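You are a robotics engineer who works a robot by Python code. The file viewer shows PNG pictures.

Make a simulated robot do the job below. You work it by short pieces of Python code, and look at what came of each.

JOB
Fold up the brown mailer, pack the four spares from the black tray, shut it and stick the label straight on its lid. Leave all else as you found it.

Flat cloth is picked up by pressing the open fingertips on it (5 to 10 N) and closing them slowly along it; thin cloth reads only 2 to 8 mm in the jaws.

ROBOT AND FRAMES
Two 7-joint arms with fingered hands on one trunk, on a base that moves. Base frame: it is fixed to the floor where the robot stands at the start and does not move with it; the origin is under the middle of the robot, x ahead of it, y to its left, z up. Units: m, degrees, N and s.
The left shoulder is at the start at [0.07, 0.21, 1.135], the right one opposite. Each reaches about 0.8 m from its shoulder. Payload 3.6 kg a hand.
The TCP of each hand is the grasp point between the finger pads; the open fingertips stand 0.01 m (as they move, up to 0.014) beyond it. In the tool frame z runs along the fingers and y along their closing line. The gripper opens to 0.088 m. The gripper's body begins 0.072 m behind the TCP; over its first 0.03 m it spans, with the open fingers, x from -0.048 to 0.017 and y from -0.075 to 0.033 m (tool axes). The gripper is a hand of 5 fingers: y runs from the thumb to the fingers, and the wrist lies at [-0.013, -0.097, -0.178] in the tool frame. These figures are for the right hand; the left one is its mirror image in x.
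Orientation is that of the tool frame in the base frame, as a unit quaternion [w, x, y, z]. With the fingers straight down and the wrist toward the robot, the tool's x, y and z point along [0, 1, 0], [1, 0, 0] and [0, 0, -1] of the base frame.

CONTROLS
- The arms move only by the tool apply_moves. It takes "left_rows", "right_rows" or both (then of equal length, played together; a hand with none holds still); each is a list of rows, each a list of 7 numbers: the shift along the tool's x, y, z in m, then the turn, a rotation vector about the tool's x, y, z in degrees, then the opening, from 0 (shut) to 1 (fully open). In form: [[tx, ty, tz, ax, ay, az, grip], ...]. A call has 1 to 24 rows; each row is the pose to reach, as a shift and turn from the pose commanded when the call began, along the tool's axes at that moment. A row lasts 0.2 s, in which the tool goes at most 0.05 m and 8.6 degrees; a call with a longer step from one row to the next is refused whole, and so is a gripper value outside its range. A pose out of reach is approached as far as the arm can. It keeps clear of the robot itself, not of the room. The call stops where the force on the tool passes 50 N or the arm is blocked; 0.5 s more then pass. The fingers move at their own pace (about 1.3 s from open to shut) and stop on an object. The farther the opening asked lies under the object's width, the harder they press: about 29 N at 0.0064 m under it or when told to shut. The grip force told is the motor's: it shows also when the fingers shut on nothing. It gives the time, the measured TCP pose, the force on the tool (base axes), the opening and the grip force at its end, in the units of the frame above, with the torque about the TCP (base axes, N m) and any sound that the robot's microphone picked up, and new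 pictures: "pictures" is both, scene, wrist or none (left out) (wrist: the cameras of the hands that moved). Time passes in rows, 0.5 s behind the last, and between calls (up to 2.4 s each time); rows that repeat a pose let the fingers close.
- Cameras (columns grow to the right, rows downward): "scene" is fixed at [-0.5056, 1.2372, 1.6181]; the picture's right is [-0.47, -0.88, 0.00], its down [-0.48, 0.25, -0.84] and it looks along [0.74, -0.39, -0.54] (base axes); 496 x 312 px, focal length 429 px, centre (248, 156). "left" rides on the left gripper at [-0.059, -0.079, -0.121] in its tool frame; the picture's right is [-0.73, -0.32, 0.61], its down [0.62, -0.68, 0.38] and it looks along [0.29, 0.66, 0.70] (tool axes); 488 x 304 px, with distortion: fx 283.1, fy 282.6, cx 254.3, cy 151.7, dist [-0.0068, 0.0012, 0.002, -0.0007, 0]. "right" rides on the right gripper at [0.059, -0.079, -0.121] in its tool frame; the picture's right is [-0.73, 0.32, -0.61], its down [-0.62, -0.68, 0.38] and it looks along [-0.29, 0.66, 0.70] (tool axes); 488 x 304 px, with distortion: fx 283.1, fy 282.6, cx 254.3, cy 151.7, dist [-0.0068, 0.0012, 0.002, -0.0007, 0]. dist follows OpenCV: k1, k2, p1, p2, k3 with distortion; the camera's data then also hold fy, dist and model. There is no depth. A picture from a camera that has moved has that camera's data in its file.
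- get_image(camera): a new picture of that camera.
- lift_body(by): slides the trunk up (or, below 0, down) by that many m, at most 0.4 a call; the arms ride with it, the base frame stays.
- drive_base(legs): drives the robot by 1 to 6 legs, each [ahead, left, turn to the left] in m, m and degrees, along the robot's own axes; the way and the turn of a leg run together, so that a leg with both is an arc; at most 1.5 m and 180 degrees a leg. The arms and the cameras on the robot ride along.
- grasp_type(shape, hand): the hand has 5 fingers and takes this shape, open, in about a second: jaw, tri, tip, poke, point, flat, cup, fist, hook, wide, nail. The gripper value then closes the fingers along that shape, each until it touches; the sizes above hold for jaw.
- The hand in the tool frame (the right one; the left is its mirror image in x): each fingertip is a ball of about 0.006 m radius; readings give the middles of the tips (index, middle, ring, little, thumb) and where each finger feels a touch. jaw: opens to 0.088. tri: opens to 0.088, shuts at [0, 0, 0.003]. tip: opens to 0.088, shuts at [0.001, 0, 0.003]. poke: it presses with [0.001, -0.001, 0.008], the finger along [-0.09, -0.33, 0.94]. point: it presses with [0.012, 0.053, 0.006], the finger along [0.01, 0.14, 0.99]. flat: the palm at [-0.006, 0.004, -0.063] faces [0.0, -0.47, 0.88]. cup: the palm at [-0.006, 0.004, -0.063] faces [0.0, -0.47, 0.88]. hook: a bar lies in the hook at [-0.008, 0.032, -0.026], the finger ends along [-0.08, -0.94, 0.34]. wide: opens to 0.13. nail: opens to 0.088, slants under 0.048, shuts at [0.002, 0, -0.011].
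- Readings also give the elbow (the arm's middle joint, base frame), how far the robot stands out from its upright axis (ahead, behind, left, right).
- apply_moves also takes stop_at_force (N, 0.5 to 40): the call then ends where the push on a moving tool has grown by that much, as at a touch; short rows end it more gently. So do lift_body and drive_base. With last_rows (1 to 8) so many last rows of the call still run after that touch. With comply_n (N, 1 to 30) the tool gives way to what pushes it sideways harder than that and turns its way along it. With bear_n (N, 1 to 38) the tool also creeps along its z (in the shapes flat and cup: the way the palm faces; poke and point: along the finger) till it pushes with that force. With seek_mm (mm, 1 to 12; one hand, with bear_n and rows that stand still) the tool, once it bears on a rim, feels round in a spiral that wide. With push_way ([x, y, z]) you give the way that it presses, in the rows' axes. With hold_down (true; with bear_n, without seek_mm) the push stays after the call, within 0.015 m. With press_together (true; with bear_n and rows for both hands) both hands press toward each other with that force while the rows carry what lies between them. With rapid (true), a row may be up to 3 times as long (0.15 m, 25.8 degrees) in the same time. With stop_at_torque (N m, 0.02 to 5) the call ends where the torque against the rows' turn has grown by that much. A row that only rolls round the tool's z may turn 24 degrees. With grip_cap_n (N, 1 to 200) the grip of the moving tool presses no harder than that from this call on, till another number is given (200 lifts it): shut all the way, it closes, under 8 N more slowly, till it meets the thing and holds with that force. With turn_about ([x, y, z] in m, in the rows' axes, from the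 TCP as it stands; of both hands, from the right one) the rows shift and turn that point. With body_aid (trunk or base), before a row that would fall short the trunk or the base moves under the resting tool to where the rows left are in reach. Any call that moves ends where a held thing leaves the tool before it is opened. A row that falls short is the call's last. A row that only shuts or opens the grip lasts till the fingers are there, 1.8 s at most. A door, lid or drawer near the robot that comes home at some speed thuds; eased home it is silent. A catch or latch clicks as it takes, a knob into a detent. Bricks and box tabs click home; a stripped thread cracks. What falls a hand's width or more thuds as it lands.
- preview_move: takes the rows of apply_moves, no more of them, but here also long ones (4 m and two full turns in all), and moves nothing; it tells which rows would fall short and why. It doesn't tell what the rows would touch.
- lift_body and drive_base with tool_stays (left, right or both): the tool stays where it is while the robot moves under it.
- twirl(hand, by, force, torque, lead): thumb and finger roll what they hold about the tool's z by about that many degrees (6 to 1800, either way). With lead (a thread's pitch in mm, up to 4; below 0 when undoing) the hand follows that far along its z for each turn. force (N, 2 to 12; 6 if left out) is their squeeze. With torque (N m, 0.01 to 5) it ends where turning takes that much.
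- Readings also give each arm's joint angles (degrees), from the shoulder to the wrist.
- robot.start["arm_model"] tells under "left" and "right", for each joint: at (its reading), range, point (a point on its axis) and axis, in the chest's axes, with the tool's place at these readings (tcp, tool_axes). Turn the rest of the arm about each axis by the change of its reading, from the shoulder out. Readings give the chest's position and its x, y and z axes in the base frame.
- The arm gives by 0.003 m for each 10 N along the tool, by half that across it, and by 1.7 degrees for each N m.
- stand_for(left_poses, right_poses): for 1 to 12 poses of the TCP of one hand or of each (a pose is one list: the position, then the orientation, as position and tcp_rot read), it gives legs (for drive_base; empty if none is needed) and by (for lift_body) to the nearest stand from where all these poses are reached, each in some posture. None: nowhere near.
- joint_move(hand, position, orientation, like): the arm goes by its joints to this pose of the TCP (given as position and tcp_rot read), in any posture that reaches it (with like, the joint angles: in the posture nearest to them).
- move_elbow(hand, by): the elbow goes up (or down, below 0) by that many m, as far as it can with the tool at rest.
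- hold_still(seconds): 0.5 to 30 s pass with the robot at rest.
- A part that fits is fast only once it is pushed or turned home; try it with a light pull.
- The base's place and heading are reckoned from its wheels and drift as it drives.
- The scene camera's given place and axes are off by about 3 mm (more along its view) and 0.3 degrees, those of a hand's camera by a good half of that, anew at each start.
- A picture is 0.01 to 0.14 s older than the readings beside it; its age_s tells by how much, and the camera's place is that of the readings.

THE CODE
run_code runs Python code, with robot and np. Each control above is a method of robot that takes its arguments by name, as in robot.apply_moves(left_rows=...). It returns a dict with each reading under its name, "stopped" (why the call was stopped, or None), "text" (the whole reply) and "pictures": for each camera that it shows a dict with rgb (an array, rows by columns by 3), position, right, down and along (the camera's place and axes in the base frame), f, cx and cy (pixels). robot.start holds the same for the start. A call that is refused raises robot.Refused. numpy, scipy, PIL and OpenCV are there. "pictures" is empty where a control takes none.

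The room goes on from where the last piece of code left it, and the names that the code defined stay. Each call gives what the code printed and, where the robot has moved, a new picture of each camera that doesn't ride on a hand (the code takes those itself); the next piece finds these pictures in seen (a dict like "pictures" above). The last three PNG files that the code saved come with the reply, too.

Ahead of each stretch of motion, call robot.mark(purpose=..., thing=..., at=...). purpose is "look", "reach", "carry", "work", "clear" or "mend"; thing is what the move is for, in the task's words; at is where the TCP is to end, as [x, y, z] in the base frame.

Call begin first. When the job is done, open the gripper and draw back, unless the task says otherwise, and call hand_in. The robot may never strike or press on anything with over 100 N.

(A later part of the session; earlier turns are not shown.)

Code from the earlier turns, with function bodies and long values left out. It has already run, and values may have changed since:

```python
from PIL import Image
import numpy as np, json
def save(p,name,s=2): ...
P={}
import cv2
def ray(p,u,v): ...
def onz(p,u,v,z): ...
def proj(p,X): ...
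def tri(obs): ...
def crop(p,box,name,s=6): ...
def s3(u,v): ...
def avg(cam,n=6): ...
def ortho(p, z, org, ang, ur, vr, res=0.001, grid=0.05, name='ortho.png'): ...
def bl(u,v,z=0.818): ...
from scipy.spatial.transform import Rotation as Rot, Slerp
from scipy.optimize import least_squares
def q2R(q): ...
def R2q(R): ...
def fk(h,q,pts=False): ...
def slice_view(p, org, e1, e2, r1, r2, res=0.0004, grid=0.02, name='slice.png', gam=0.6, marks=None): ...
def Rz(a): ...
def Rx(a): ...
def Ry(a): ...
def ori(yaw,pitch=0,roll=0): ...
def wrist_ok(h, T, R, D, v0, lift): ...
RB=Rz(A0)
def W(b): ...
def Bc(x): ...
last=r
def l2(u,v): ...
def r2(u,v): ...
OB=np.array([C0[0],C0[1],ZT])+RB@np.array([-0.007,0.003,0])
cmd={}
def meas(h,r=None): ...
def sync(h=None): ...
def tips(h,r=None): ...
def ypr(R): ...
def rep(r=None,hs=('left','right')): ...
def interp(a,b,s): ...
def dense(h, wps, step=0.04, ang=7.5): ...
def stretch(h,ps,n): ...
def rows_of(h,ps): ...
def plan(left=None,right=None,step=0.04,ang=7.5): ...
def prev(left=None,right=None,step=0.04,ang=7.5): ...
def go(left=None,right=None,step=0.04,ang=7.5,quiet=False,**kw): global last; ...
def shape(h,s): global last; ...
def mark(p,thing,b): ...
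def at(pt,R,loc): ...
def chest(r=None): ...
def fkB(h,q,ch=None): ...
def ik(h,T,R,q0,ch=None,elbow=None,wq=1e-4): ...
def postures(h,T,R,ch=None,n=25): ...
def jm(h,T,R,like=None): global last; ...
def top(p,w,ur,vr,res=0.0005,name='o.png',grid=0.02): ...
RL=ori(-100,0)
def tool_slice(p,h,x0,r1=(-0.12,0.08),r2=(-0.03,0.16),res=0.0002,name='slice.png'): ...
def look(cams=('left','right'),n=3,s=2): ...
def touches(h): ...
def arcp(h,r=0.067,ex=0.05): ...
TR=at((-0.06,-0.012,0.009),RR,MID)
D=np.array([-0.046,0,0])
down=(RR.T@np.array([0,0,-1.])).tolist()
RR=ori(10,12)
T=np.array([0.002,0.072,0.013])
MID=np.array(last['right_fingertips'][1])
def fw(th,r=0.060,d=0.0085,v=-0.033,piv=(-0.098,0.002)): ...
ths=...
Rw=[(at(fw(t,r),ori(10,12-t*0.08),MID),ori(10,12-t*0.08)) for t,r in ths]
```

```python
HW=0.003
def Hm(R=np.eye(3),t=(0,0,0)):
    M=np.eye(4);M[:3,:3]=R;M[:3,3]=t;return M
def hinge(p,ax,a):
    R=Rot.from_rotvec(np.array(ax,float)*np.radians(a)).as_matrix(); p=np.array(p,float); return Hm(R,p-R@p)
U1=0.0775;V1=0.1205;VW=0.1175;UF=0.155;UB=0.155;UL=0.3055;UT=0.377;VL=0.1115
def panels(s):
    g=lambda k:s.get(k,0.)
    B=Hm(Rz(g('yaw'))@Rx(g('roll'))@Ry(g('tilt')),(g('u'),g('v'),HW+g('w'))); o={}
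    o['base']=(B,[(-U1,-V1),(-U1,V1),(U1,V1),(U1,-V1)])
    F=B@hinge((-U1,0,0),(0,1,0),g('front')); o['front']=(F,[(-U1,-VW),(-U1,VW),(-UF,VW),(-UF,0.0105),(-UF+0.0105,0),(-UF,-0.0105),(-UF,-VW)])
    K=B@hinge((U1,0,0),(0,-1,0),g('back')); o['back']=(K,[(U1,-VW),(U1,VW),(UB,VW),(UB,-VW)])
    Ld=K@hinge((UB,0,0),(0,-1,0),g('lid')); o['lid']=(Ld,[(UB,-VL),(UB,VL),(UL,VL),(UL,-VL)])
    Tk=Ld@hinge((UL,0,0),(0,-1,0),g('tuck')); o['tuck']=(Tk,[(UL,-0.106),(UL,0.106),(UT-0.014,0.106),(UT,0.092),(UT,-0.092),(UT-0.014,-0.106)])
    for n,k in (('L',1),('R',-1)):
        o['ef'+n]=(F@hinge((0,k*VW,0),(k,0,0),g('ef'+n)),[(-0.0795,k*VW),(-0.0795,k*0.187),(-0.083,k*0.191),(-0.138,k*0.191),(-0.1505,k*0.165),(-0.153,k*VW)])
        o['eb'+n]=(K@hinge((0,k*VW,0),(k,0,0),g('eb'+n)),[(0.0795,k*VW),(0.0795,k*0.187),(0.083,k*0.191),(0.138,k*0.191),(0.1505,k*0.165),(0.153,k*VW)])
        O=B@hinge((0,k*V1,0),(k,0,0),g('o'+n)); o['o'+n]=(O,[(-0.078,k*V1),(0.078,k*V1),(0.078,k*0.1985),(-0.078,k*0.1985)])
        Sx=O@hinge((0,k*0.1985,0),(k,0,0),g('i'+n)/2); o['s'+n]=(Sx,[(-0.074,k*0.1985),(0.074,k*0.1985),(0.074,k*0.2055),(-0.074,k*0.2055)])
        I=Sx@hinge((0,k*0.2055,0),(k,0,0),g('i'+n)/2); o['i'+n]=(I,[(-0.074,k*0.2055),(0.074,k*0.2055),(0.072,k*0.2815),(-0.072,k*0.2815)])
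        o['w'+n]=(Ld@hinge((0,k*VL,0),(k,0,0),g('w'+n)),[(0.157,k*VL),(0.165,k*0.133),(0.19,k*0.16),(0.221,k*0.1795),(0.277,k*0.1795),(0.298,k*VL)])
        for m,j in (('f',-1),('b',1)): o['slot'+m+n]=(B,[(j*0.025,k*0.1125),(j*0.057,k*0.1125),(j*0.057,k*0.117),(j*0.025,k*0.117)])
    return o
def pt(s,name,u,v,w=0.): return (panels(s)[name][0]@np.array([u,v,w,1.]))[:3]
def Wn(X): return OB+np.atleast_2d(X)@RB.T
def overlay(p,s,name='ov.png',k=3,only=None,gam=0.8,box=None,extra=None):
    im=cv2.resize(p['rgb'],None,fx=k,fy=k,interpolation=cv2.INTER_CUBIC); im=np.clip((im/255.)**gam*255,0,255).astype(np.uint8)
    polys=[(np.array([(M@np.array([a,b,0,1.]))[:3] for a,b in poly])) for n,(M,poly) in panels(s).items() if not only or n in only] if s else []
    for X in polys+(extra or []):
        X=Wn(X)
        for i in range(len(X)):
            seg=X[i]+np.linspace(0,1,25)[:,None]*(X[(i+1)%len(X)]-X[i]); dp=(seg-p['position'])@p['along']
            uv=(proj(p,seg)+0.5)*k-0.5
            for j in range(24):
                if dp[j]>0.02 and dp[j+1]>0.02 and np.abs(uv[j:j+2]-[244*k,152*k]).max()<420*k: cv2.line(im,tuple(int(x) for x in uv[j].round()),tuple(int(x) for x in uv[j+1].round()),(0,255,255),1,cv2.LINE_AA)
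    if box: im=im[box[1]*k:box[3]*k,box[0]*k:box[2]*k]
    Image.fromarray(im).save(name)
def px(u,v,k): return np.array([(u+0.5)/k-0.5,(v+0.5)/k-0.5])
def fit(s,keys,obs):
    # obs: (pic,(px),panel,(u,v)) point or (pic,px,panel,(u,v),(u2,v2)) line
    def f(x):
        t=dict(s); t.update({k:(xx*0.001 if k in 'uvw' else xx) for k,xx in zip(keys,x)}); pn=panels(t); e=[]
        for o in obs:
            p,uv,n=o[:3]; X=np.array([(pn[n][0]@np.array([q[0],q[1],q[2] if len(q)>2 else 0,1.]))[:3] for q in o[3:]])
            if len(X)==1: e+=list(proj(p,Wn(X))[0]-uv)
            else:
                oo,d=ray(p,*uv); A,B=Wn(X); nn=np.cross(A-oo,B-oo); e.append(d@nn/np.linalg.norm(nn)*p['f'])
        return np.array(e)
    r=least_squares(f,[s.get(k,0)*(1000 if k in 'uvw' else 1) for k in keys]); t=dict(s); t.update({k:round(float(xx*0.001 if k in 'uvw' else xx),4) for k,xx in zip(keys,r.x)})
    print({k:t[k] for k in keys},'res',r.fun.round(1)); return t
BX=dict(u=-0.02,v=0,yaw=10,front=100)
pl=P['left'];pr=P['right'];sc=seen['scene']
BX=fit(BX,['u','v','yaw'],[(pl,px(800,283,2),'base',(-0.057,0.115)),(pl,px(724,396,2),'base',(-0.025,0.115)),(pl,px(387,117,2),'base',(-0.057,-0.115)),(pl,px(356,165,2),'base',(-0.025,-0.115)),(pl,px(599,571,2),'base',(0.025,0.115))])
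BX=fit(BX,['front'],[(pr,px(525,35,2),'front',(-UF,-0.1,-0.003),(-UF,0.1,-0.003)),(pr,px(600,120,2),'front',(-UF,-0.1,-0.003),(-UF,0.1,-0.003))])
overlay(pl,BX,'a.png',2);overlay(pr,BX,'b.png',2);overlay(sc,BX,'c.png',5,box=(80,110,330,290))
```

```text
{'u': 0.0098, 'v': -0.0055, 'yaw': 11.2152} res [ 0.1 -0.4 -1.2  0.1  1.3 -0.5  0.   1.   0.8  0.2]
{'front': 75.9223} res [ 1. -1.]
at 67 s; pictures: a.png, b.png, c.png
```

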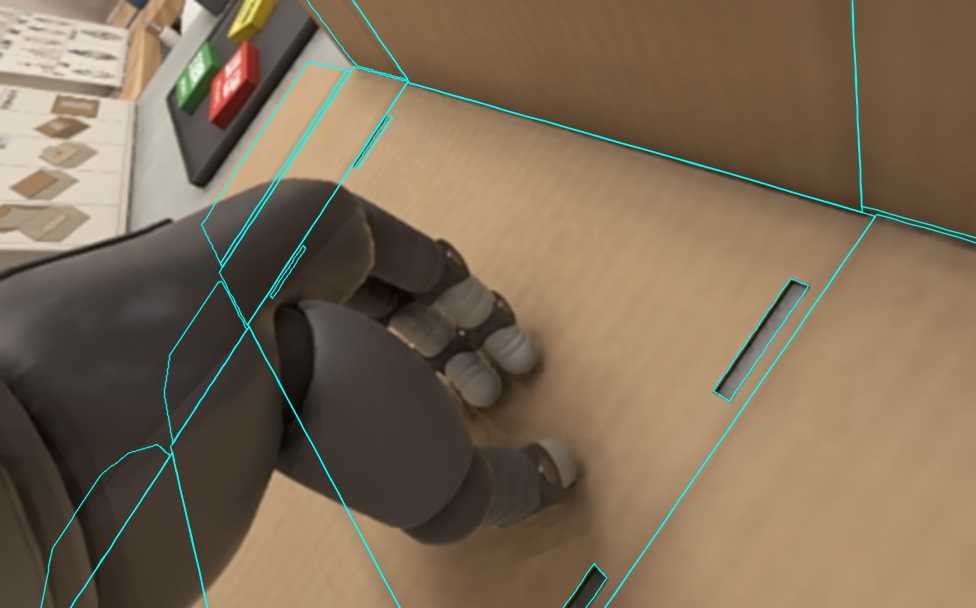

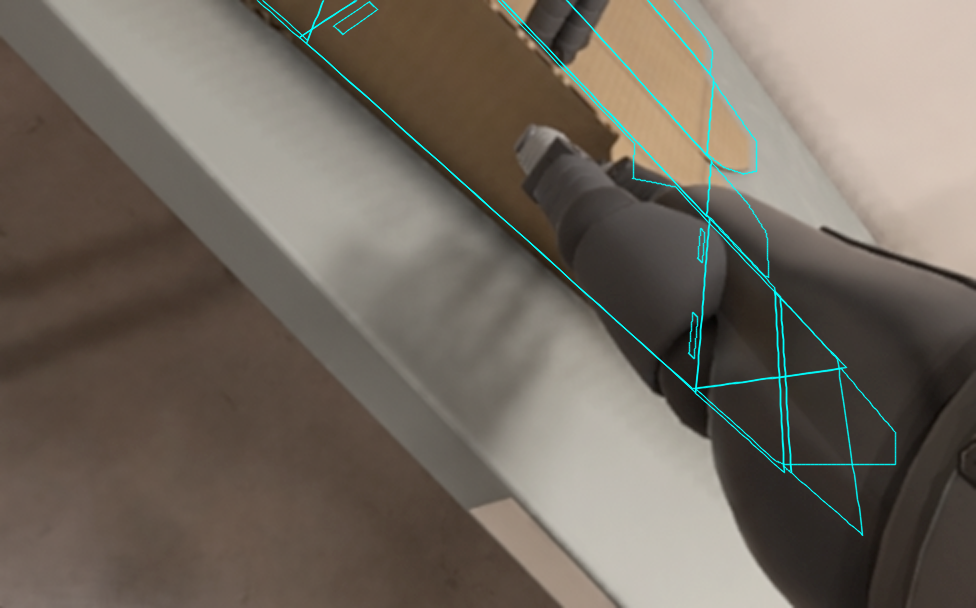

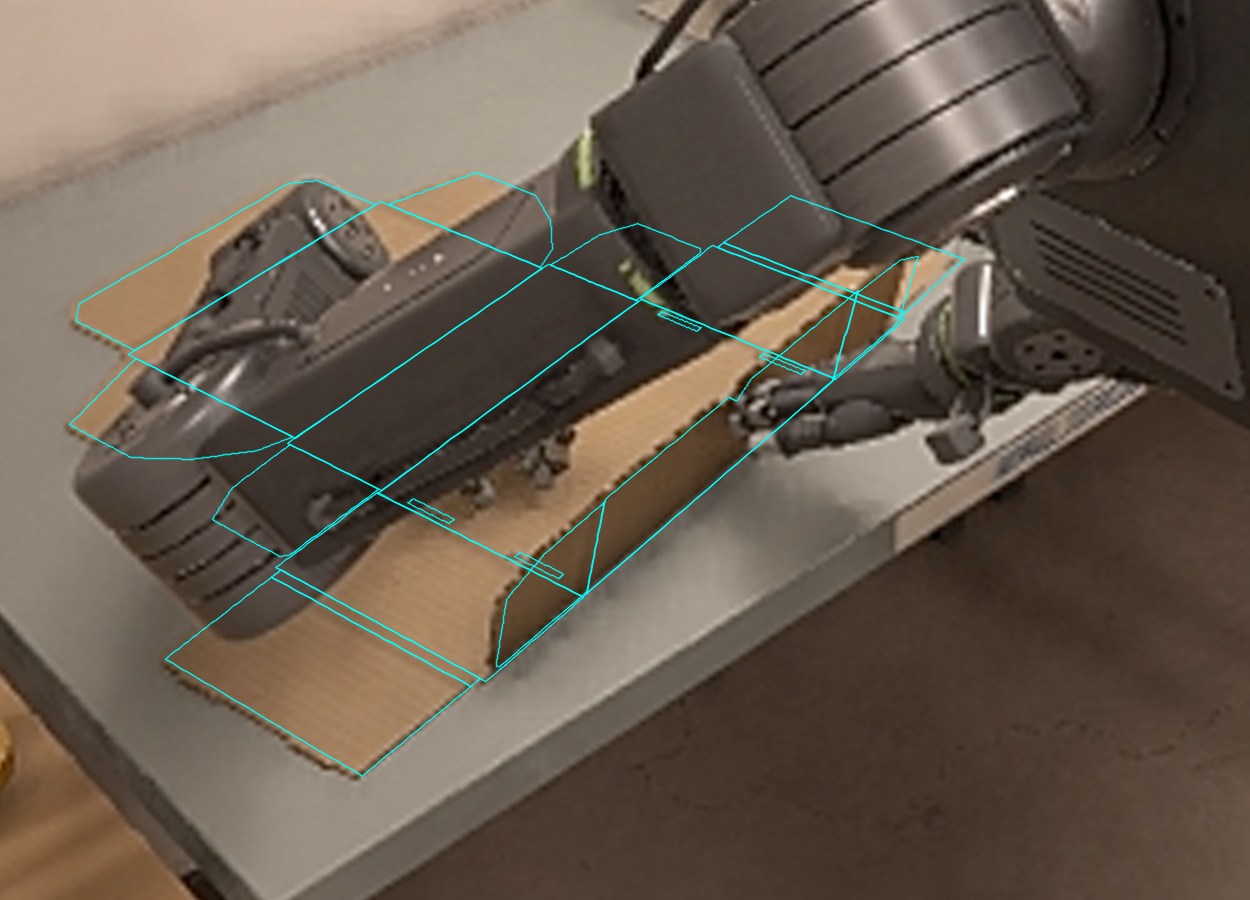

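```python
def bp(u,v,w): return np.array([BX['u'],BX['v'],0])+Rz(BX['yaw'])@np.array([u,v,w],float)
def bo(yaw,pitch=0,roll=0): return ori(yaw+BX['yaw'],pitch,roll)
def tob(X): return (np.array(X)-np.array([BX['u'],BX['v'],0]))@Rz(BX['yaw'])
def fw(th,r=0.060,d=0.0095,v=-0.022):
    t=np.radians(th); return bp(-U1-r*np.cos(t)-d*np.sin(t),v,0.002+r*np.sin(t)-d*np.cos(t))
RR=bo(0,4)
mark('work','front wall of the brown mailer',at(fw(40),RR,MID))
go(right=[(at(fw(t),RR,MID),RR) for t in (65,52,40)],quiet=True)
RL=bo(-100,0); T=bp(0.004,0.0,0.013)
mark('mend','base of the brown mailer',T)
go(left=[(cmd['left'][0]+[0,0,0.012],None),(T+[0,0,0.010],RL,0.5,0.025)],quiet=True)
go(left=[(T,RL,None,0.005),(T,RL),(T,RL),(T,RL),(T,RL)],bear_n=22,hold_down=True)
look(); overlay(P['left'],BX,'a.png',2);overlay(P['right'],BX,'b.png',2)
```

```text
t 71.5 stopped: None
  left T [ 0.0138 -0.0037  0.0139] ypr [-88.7   0.    0.2] F [-0.2  3.5 23.4] w 0.0445 ff 0.0 q [43, 26, -68, 77, 80, -54, -55] elb [-0.19  0.28  0.26]
  right T [-0.2015 -0.0604  0.0095] ypr [11.1  3.4  0.1] F [-0.3  0.1 -0.7] w 0.0807 ff 0.1 q [-23, 17, -48, 123, -33, -64, 42] elb [-0.49 -0.32  0.18]
  | left_mean force: [-0.41, 2.1, 24.52]
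  | left_still pressing with: 22
  | left_touch: [[-0.0076, 0.0304, 0.0098], [0.007, 0.0276, 0.0094], -, -, [-0.0023, -0.0331, 0.0104]]
  | right_mean force: [-0.21, -0.14, -0.31]
  | right_touch: [-, [-0.009, 0.0821, -0.0328], -, -, -]
  | left joints allow a turn about the tool's z of: [60.0, -110.0]
at 72 s; pictures: scene, right.png, a.png, b.png
```

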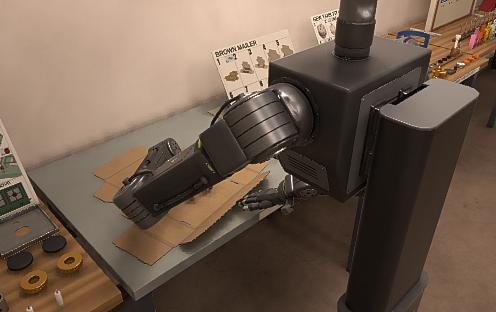

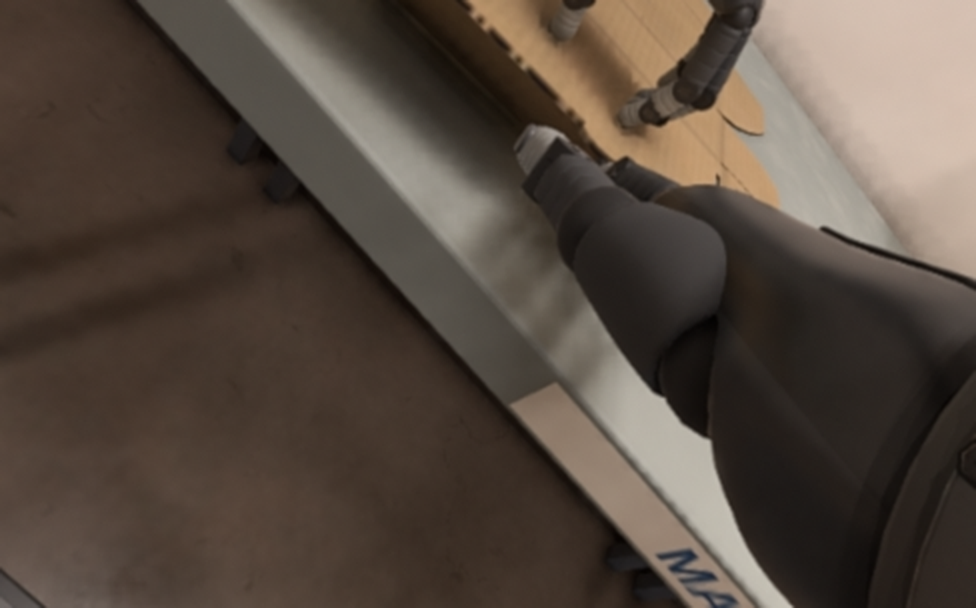

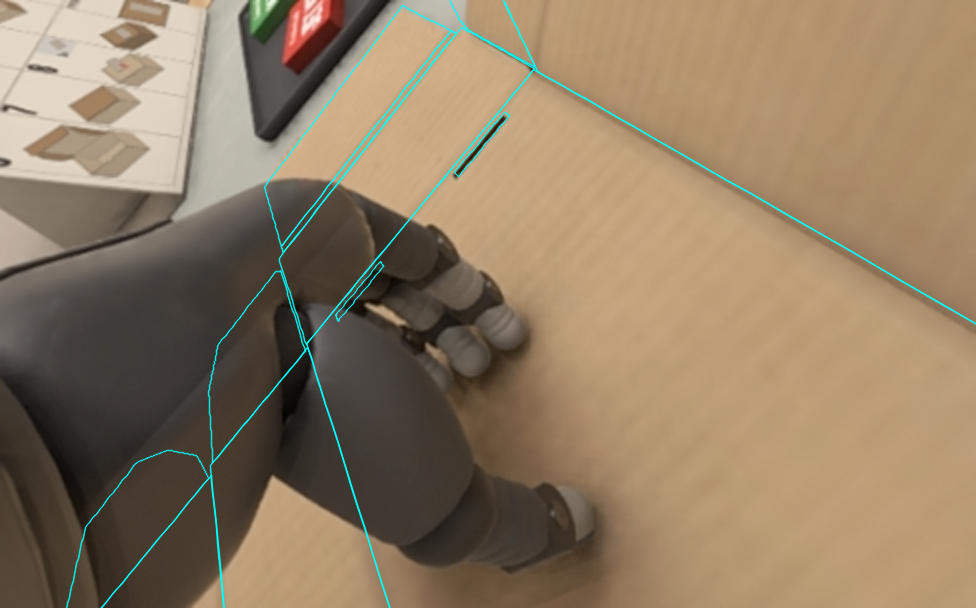

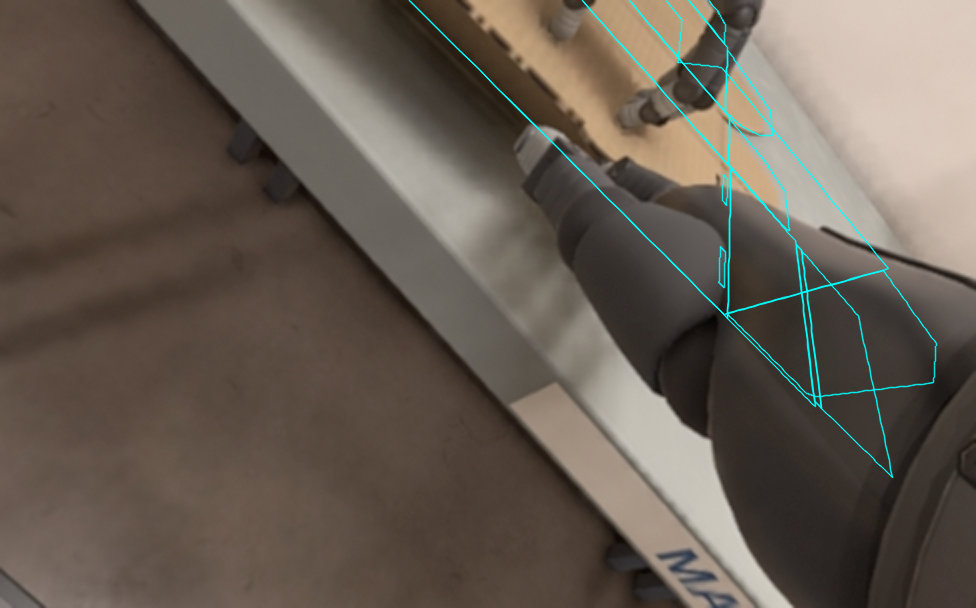

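```python
pr=P['right']
t=fit(BX,['front'],[(pr,px(480,30,2),'front',(-UF,-0.1,-0.0015),(-UF,0.1,-0.0015)),(pr,px(578,127,2),'front',(-UF,-0.1,-0.0015),(-UF,0.1,-0.0015))])
t=fit(BX,['front'],[(P['left'],px(467,5,2),'efR',(-0.083,-0.191),(-0.138,-0.191))])
print(tob(tips('right')).round(4))
sc=seen['scene']; BX['front']=44; overlay(sc,BX,'c.png',6,box=(100,130,300,280))
```

```text
{'front': 35.6556} res [-0.5  0.5]
{'front': 41.4213} res [0.]
[[-0.1394 -0.0044  0.034 ]
 [-0.13   -0.0222  0.0307]
 [-0.1354 -0.04    0.0353]
 [-0.1561 -0.0579  0.0429]
 [-0.1732  0.0213  0.0527]]
at 72 s; pictures: c.png
```

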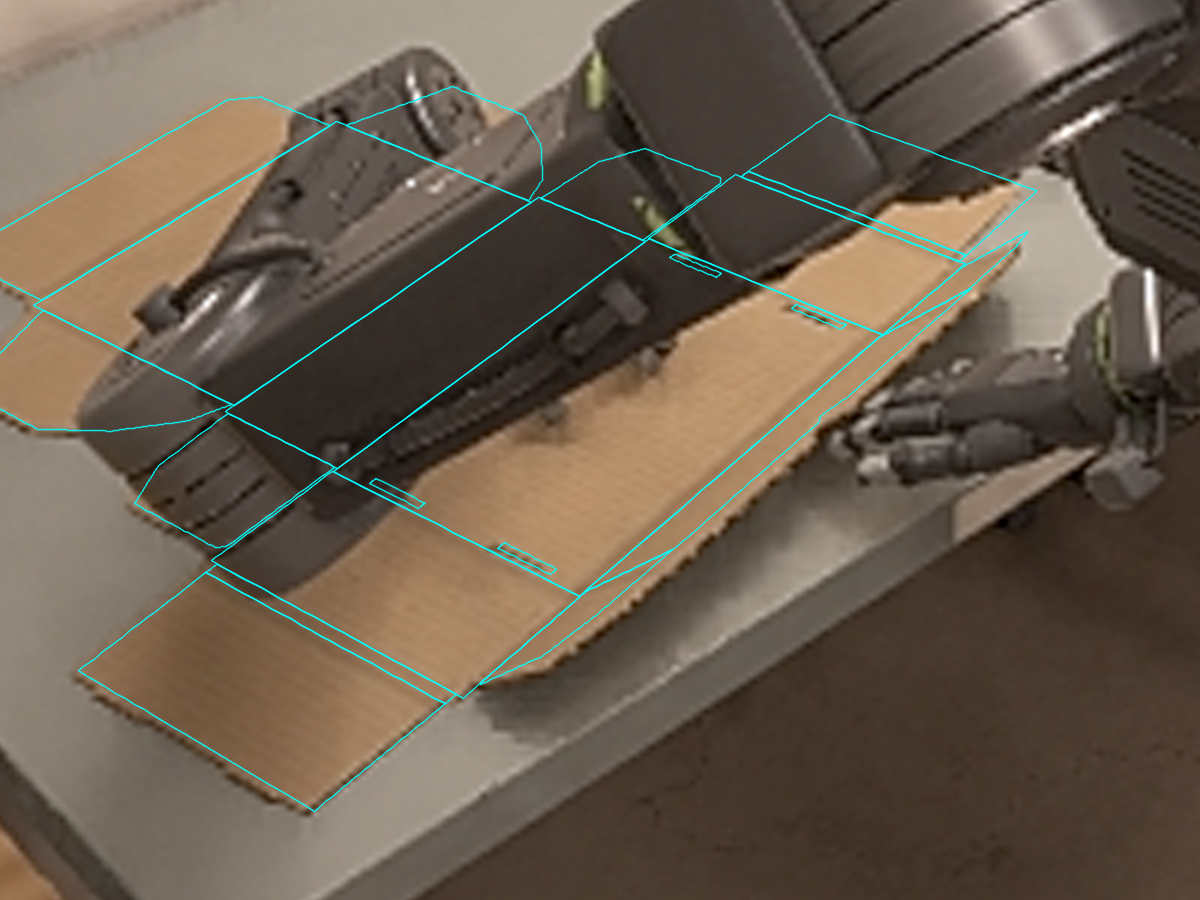

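```python
def seg(ths): return [(at(fw(t),bo(0,4-max(0,t-60)*0.1),MID),bo(0,4-max(0,t-60)*0.1)) for t in ths]
Rw=seg([52,64,76,88,100,111,122,130,133,133,133,133])
mark('work','front wall of the brown mailer',Rw[-1][0])
go(right=Rw); print(tob(tips('right')).round(4)[1])
look(); PA=dict(P)
go(right=seg([120,105,90,78,68,68,68])); print(tob(tips('right')).round(4)[1])
look(); BX['front']=90; overlay(P['left'],BX,'a.png',2);overlay(P['right'],BX,'b.png',2)
overlay(PA['left'],dict(BX,front=133),'c.png',2)
```

```text
t 74.6 stopped: None
  left T [ 0.0141 -0.0037  0.0137] ypr [-88.8   0.3   0.3] F [ 1.6  2.  20.7] w 0.044 ff 0.1 q [43, 26, -68, 77, 80, -54, -55] elb [-0.19  0.28  0.26]
  right T [-0.1187 -0.0438  0.041 ] ypr [11.1 -3.7  0.1] F [-1.9  0.2  1.4] w 0.0807 ff 0.1 q [-7, 7, -42, 119, -17, -80, 30] elb [-0.41 -0.27  0.16]
  | left_mean force: [0.3, 2.96, 22.04]
  | left_still pressing with: 22
  | left_touch: [[-0.0091, 0.0305, 0.0102], [0.0063, 0.0273, 0.0106], -, -, [-0.0019, -0.0325, 0.0101]]
  | right_mean force: [-2.87, -1.31, 0.73]
  | right_touch: [-, [-0.005, 0.0978, -0.0193], -, -, -]
  | right joints allow a turn about the tool's z of: [10.0, -250.0]
[-0.0406 -0.0215  0.0558]
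t 76.7 stopped: None
  left T [ 0.0137 -0.0039  0.0137] ypr [-88.8   0.6   0.3] F [ 0.   2.6 22.1] w 0.043 ff 0.0 q [43, 26, -68, 77, 81, -54, -55] elb [-0.19  0.28  0.26]
  right T [-0.1824 -0.0571  0.0318] ypr [11.1  2.6 -0.1] F [-0.7 -0.6  0. ] w 0.0807 ff 0.1 q [-20, 14, -47, 126, -29, -70, 38] elb [-0.48 -0.31  0.18]
  | left_mean force: [-0.32, 2.5, 21.55]
  | left_still pressing with: 22
  | left_touch: [[-0.0086, 0.0298, 0.0106], [0.0058, 0.0272, 0.0095], -, -, [-0.0028, -0.0308, 0.0095]]
  | right_mean force: [-0.02, -0.13, -0.06]
  | right joints allow a turn about the tool's z of: [30.0, -310.0]
[-0.1112 -0.022   0.0525]
at 77 s; pictures: scene, a.png, b.png, c.png
```

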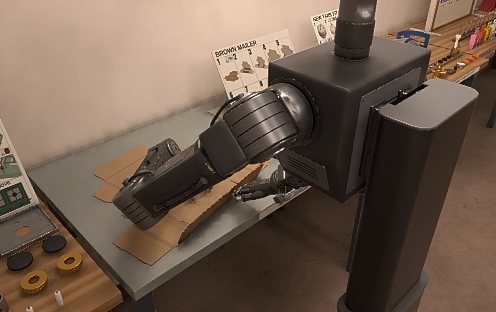

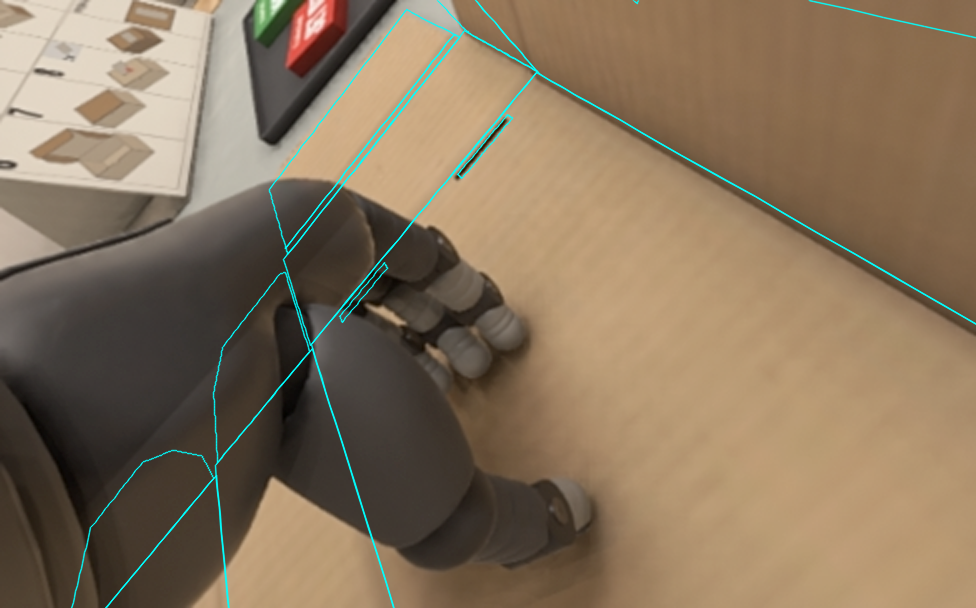

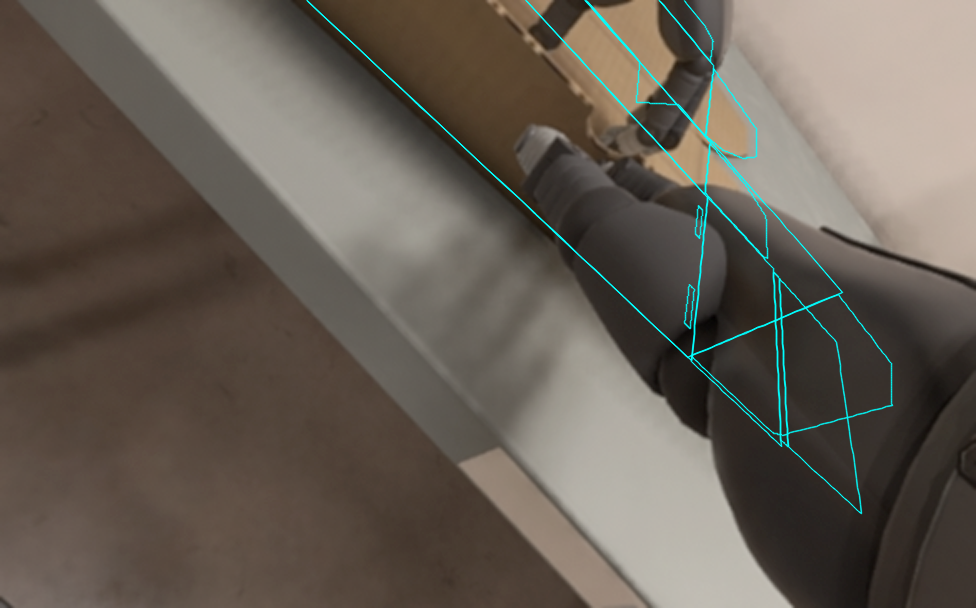

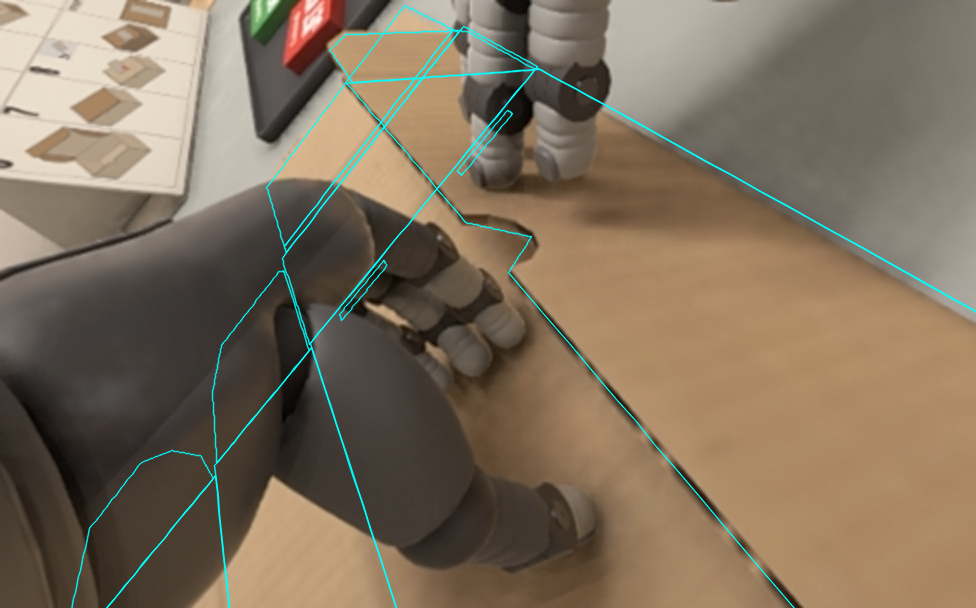

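```python
pr=P['right']
t=fit(BX,['front'],[(pr,px(505,15,2),'front',(-UF,-0.1,-0.0015),(-UF,0.1,-0.0015)),(pr,px(580,98,2),'front',(-UF,-0.1,-0.0015),(-UF,0.1,-0.0015))])
look(['left','scene'],n=4)
overlay(P['left'],dict(BX,front=72),'a.png',6,box=(190,0,350,70))
overlay(P['scene'],dict(BX,front=72),'c.png',8,box=(150,150,290,260))
```

```text
{'front': 63.9473} res [ 0.6 -0.6]
at 77 s; pictures: scene.png, a.png, c.png
```

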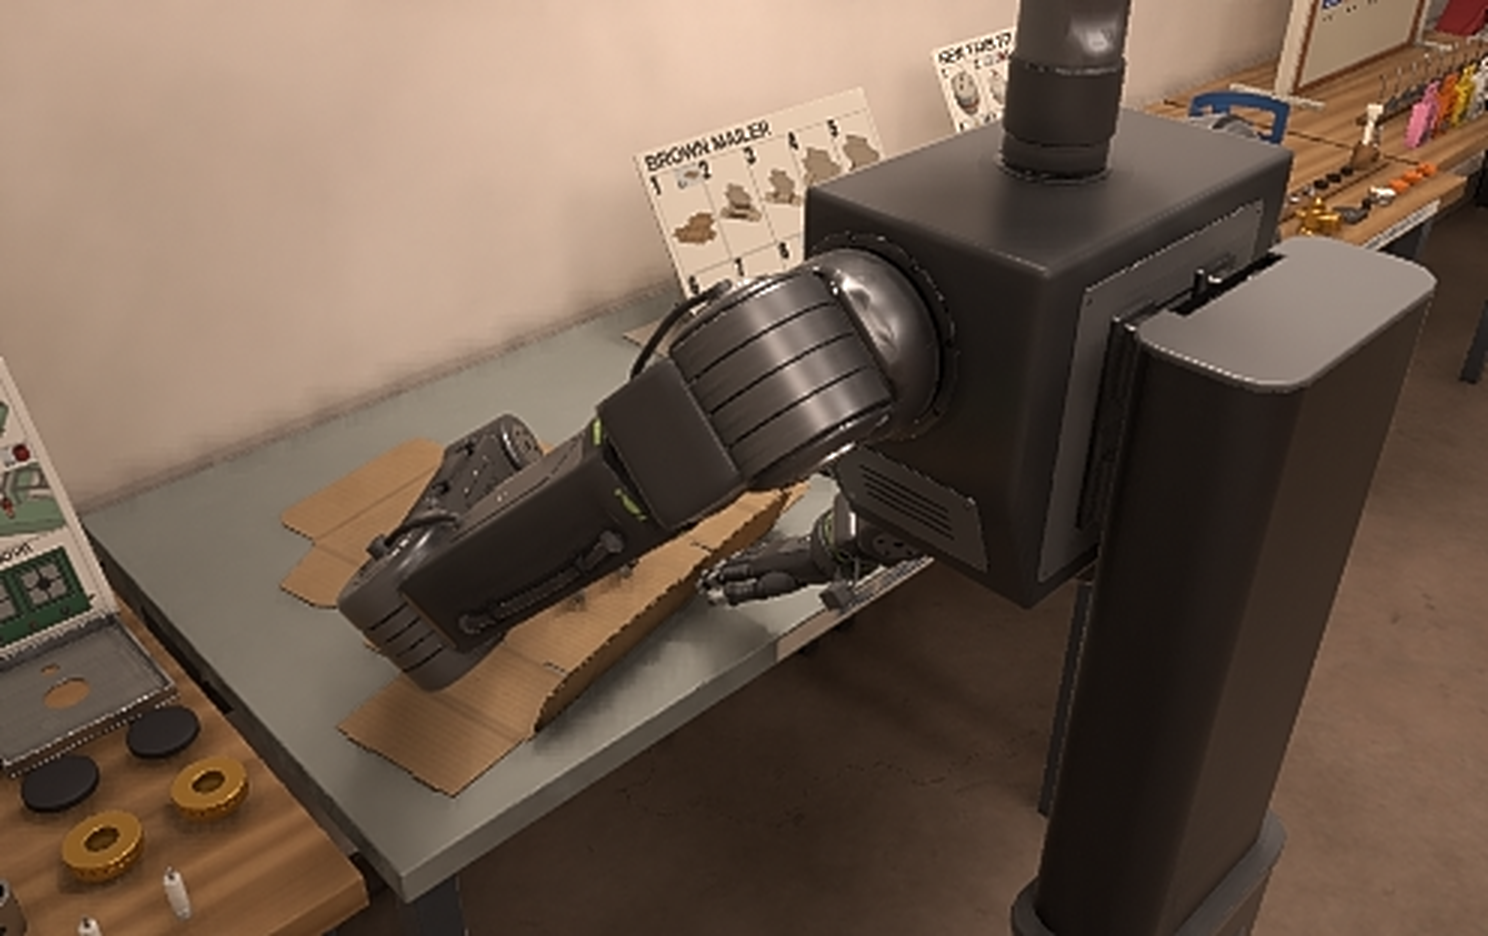

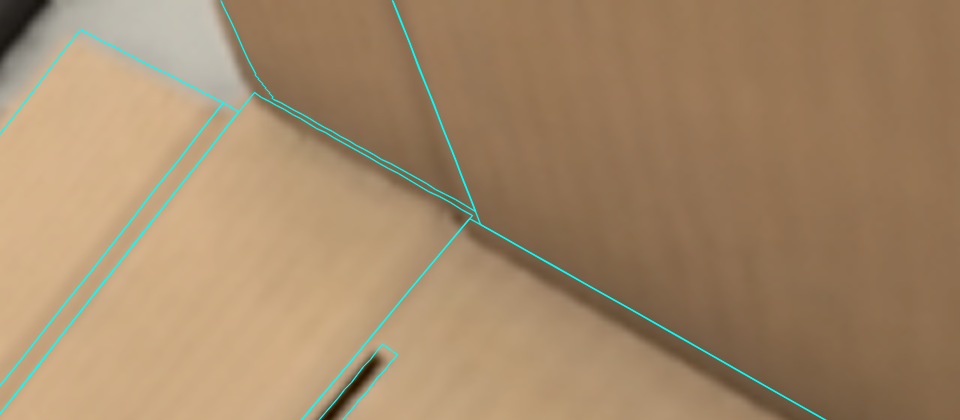

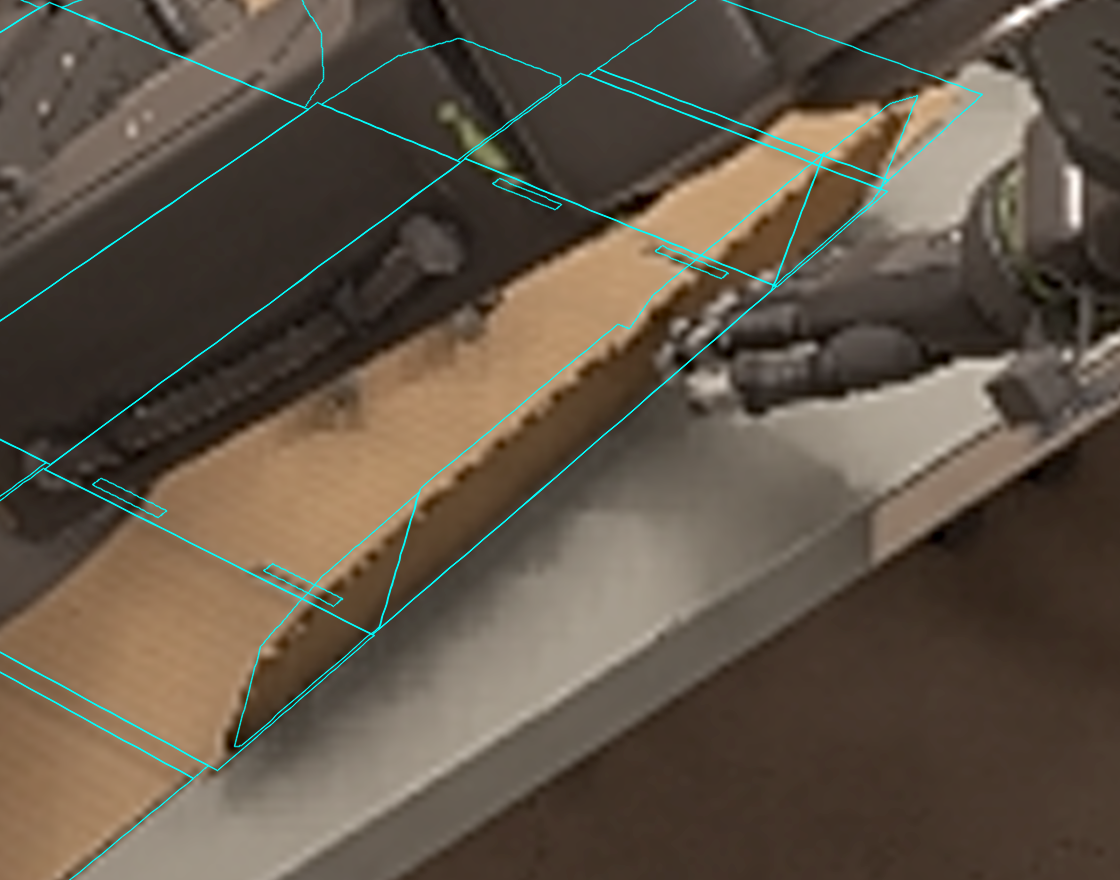

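```python
RL=bo(-92,0); T=bp(0.029,0.0,0.013)
mark('work','base of the brown mailer',T)
go(left=[(cmd['left'][0]+[0.003,0,0.014],None),(T+[0,0,0.008],RL)],quiet=True)
go(left=[(T,RL,None,0.005),(T,RL),(T,RL),(T,RL),(T,RL)],bear_n=22,hold_down=True,quiet=True)
RR=bo(0,6)
def seg(ths): return [(at(fw(t,d=0.0095 if t<150 else 0.0085),RR,MID),RR) for t in ths]
Rw=seg([82,96,110,124,138,152,164,173,176,176,176,176])
mark('work','front wall of the brown mailer',Rw[-1][0])
prev(None,Rw)
go(right=Rw); print(tob(tips('right')).round(4)[1])
look(['left']); PA=dict(P)
go(right=seg([165,148,130,112,95,80,72,72,72])); print(tob(tips('right')).round(4)[1])
look(); BX['front']=88; overlay(P['left'],BX,'a.png',2);overlay(P['right'],BX,'b.png',2)
overlay(PA['left'],dict(BX,front=173),'c.png',2)
```

```text
12 rows; every row is in reach
right fingertips at the last pose, as now bent (base frame): [[0.436, 0.867, 0.835], [0.453, 0.855, 0.832], [0.455, 0.835, 0.835], [0.447, 0.81, 0.844], [0.394, 0.873, 0.852]]
t 83.0 stopped: None
  left T [ 0.036  -0.0012  0.0132] ypr [-80.6   0.2   0.3] F [ 2.5 -1.5 22.9] w 0.0443 ff 0.0 q [43, 25, -66, 73, 78, -51, -50] elb [-0.18  0.27  0.26]
  right T [-0.096  -0.038  -0.0014] ypr [10.9  9.5 -0.2] F [-14.6  -3.8  19.9] w 0.0 ff 0.1 q [-6, 12, -48, 108, -28, -59, 45] elb [-0.41 -0.29  0.16]
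  | left_mean force: [2.09, 1.0, 21.55]
  | left_still pressing with: 22
  | left_touch: [[-0.0076, 0.0305, 0.0101], [0.0066, 0.028, 0.0098], -, -, [-0.0026, -0.0317, 0.0103]]
  | right_mean force: [-13.75, -8.1, 17.81]
  | right_touch: [[0.01, 0.0822, -0.0171], [-0.0091, 0.097, -0.0229], [-0.0272, 0.0831, -0.0161], -, -]
  | right joints allow a turn about the tool's z of: [40.0, -270.0]
[-0.0195 -0.0209  0.0392]
t 86.1 stopped: None
  left T [ 0.0388 -0.0016  0.012 ] ypr [-80.7   0.1   0.2] F [-2.  -3.6 22.9] w 0.0445 ff 0.0 q [43, 25, -66, 74, 78, -51, -49] elb [-0.18  0.28  0.26]
  right T [-0.169  -0.0567  0.0319] ypr [11.4  1.9  0.1] F [0.5 0.7 0.4] w 0.0 ff 0.0 q [-17, 14, -47, 125, -26, -71, 38] elb [-0.46 -0.31  0.17]
  | left_mean force: [-0.63, -3.55, 22.47]
  | left_still pressing with: 22
  | left_touch: [[-0.0083, 0.0289, 0.009], [0.0074, 0.0274, 0.01], -, -, [-0.0044, -0.0322, 0.0097]]
  | right_mean force: [0.01, 0.13, -0.13]
  | right joints allow a turn about the tool's z of: [30.0, -310.0]
[-0.0968 -0.0247  0.051 ]
at 86 s; pictures: scene, a.png, b.png, c.png
```

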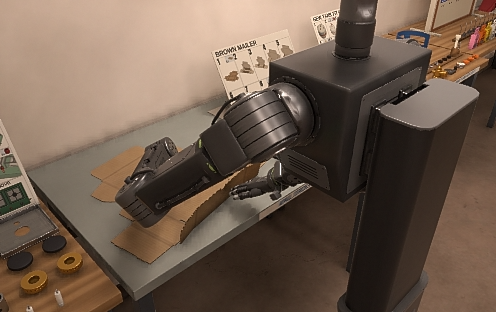

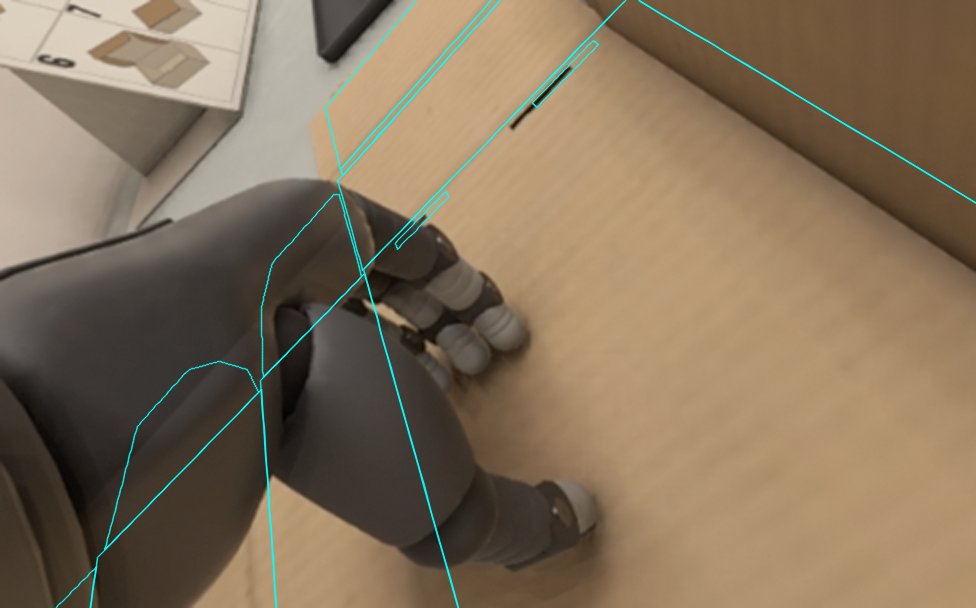

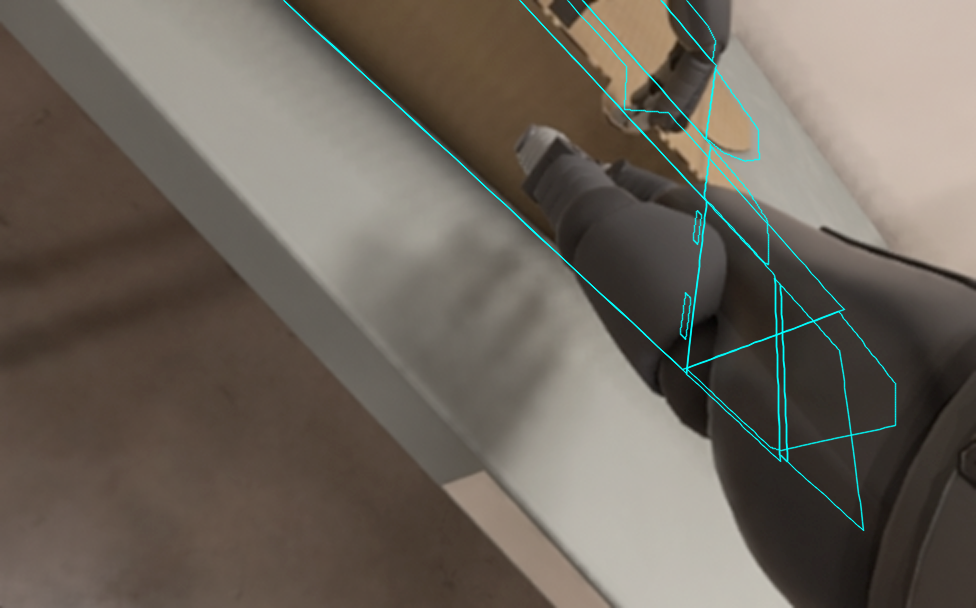

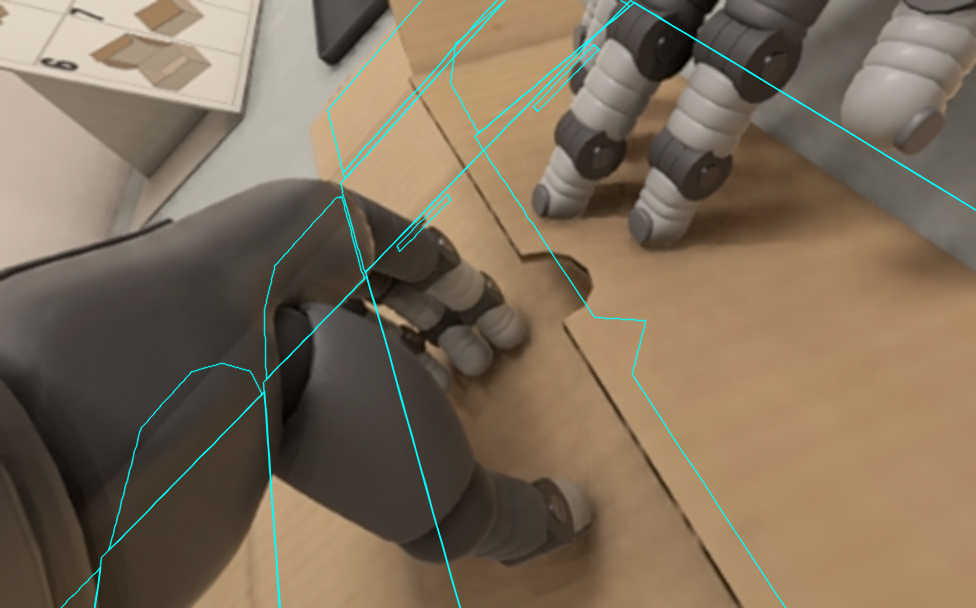

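```python
pl=P['left'];pr=P['right'];pa=PA['left']
BX=fit(BX,['u','v','yaw'],[(pl,px(570,68,2),'base',(-0.057,-0.115)),(pl,px(512,128,2),'base',(-0.025,-0.115)),(pl,px(424,218,2),'base',(0.025,-0.115)),(pl,px(700,85,2),'base',(-U1,-0.1),(-U1,0.1)),(pl,px(960,260,2),'base',(-U1,-0.1),(-U1,0.1)),(pl,px(310,124,2),'iR',(0.072,-0.2815))])
t=fit(dict(BX,front=150),['front','u'],[(pa,px(521,258,2),'front',(-UF,-0.0105)),(pa,px(563,323,2),'front',(-UF,0.0105)),(pa,px(740,600,2),'front',(-UF,-0.1),(-UF,0.1)),(pa,px(413,80,2),'front',(-UF,-VW))])
t=fit(BX,['front'],[(pr,px(548,15,2),'front',(-UF,-0.1,-0.0015),(-UF,0.1,-0.0015)),(pr,px(690,168,2),'front',(-UF,-0.1,-0.0015),(-UF,0.1,-0.0015))])
look(['scene'],n=4)
overlay(P['scene'],dict(BX,front=78),'c.png',7,box=(90,140,290,270)); overlay(pl,dict(BX,front=78),'a.png',2); overlay(pr,dict(BX,front=78),'b.png',2)
```

```text
{'u': 0.0206, 'v': -0.0024, 'yaw': 12.0197} res [ 0.1 -0.2 -0.5  0.4  1.3 -0.9 -0.3 -0.2  0.2  0.8]
{'front': 145.6411, 'u': 0.0205} res [ 1.6  0.4 -0.1 -1.2 -1.  -0.5  0.1]
{'front': 73.4505} res [-0.  0.]
at 86 s; pictures: c.png, a.png, b.png
```

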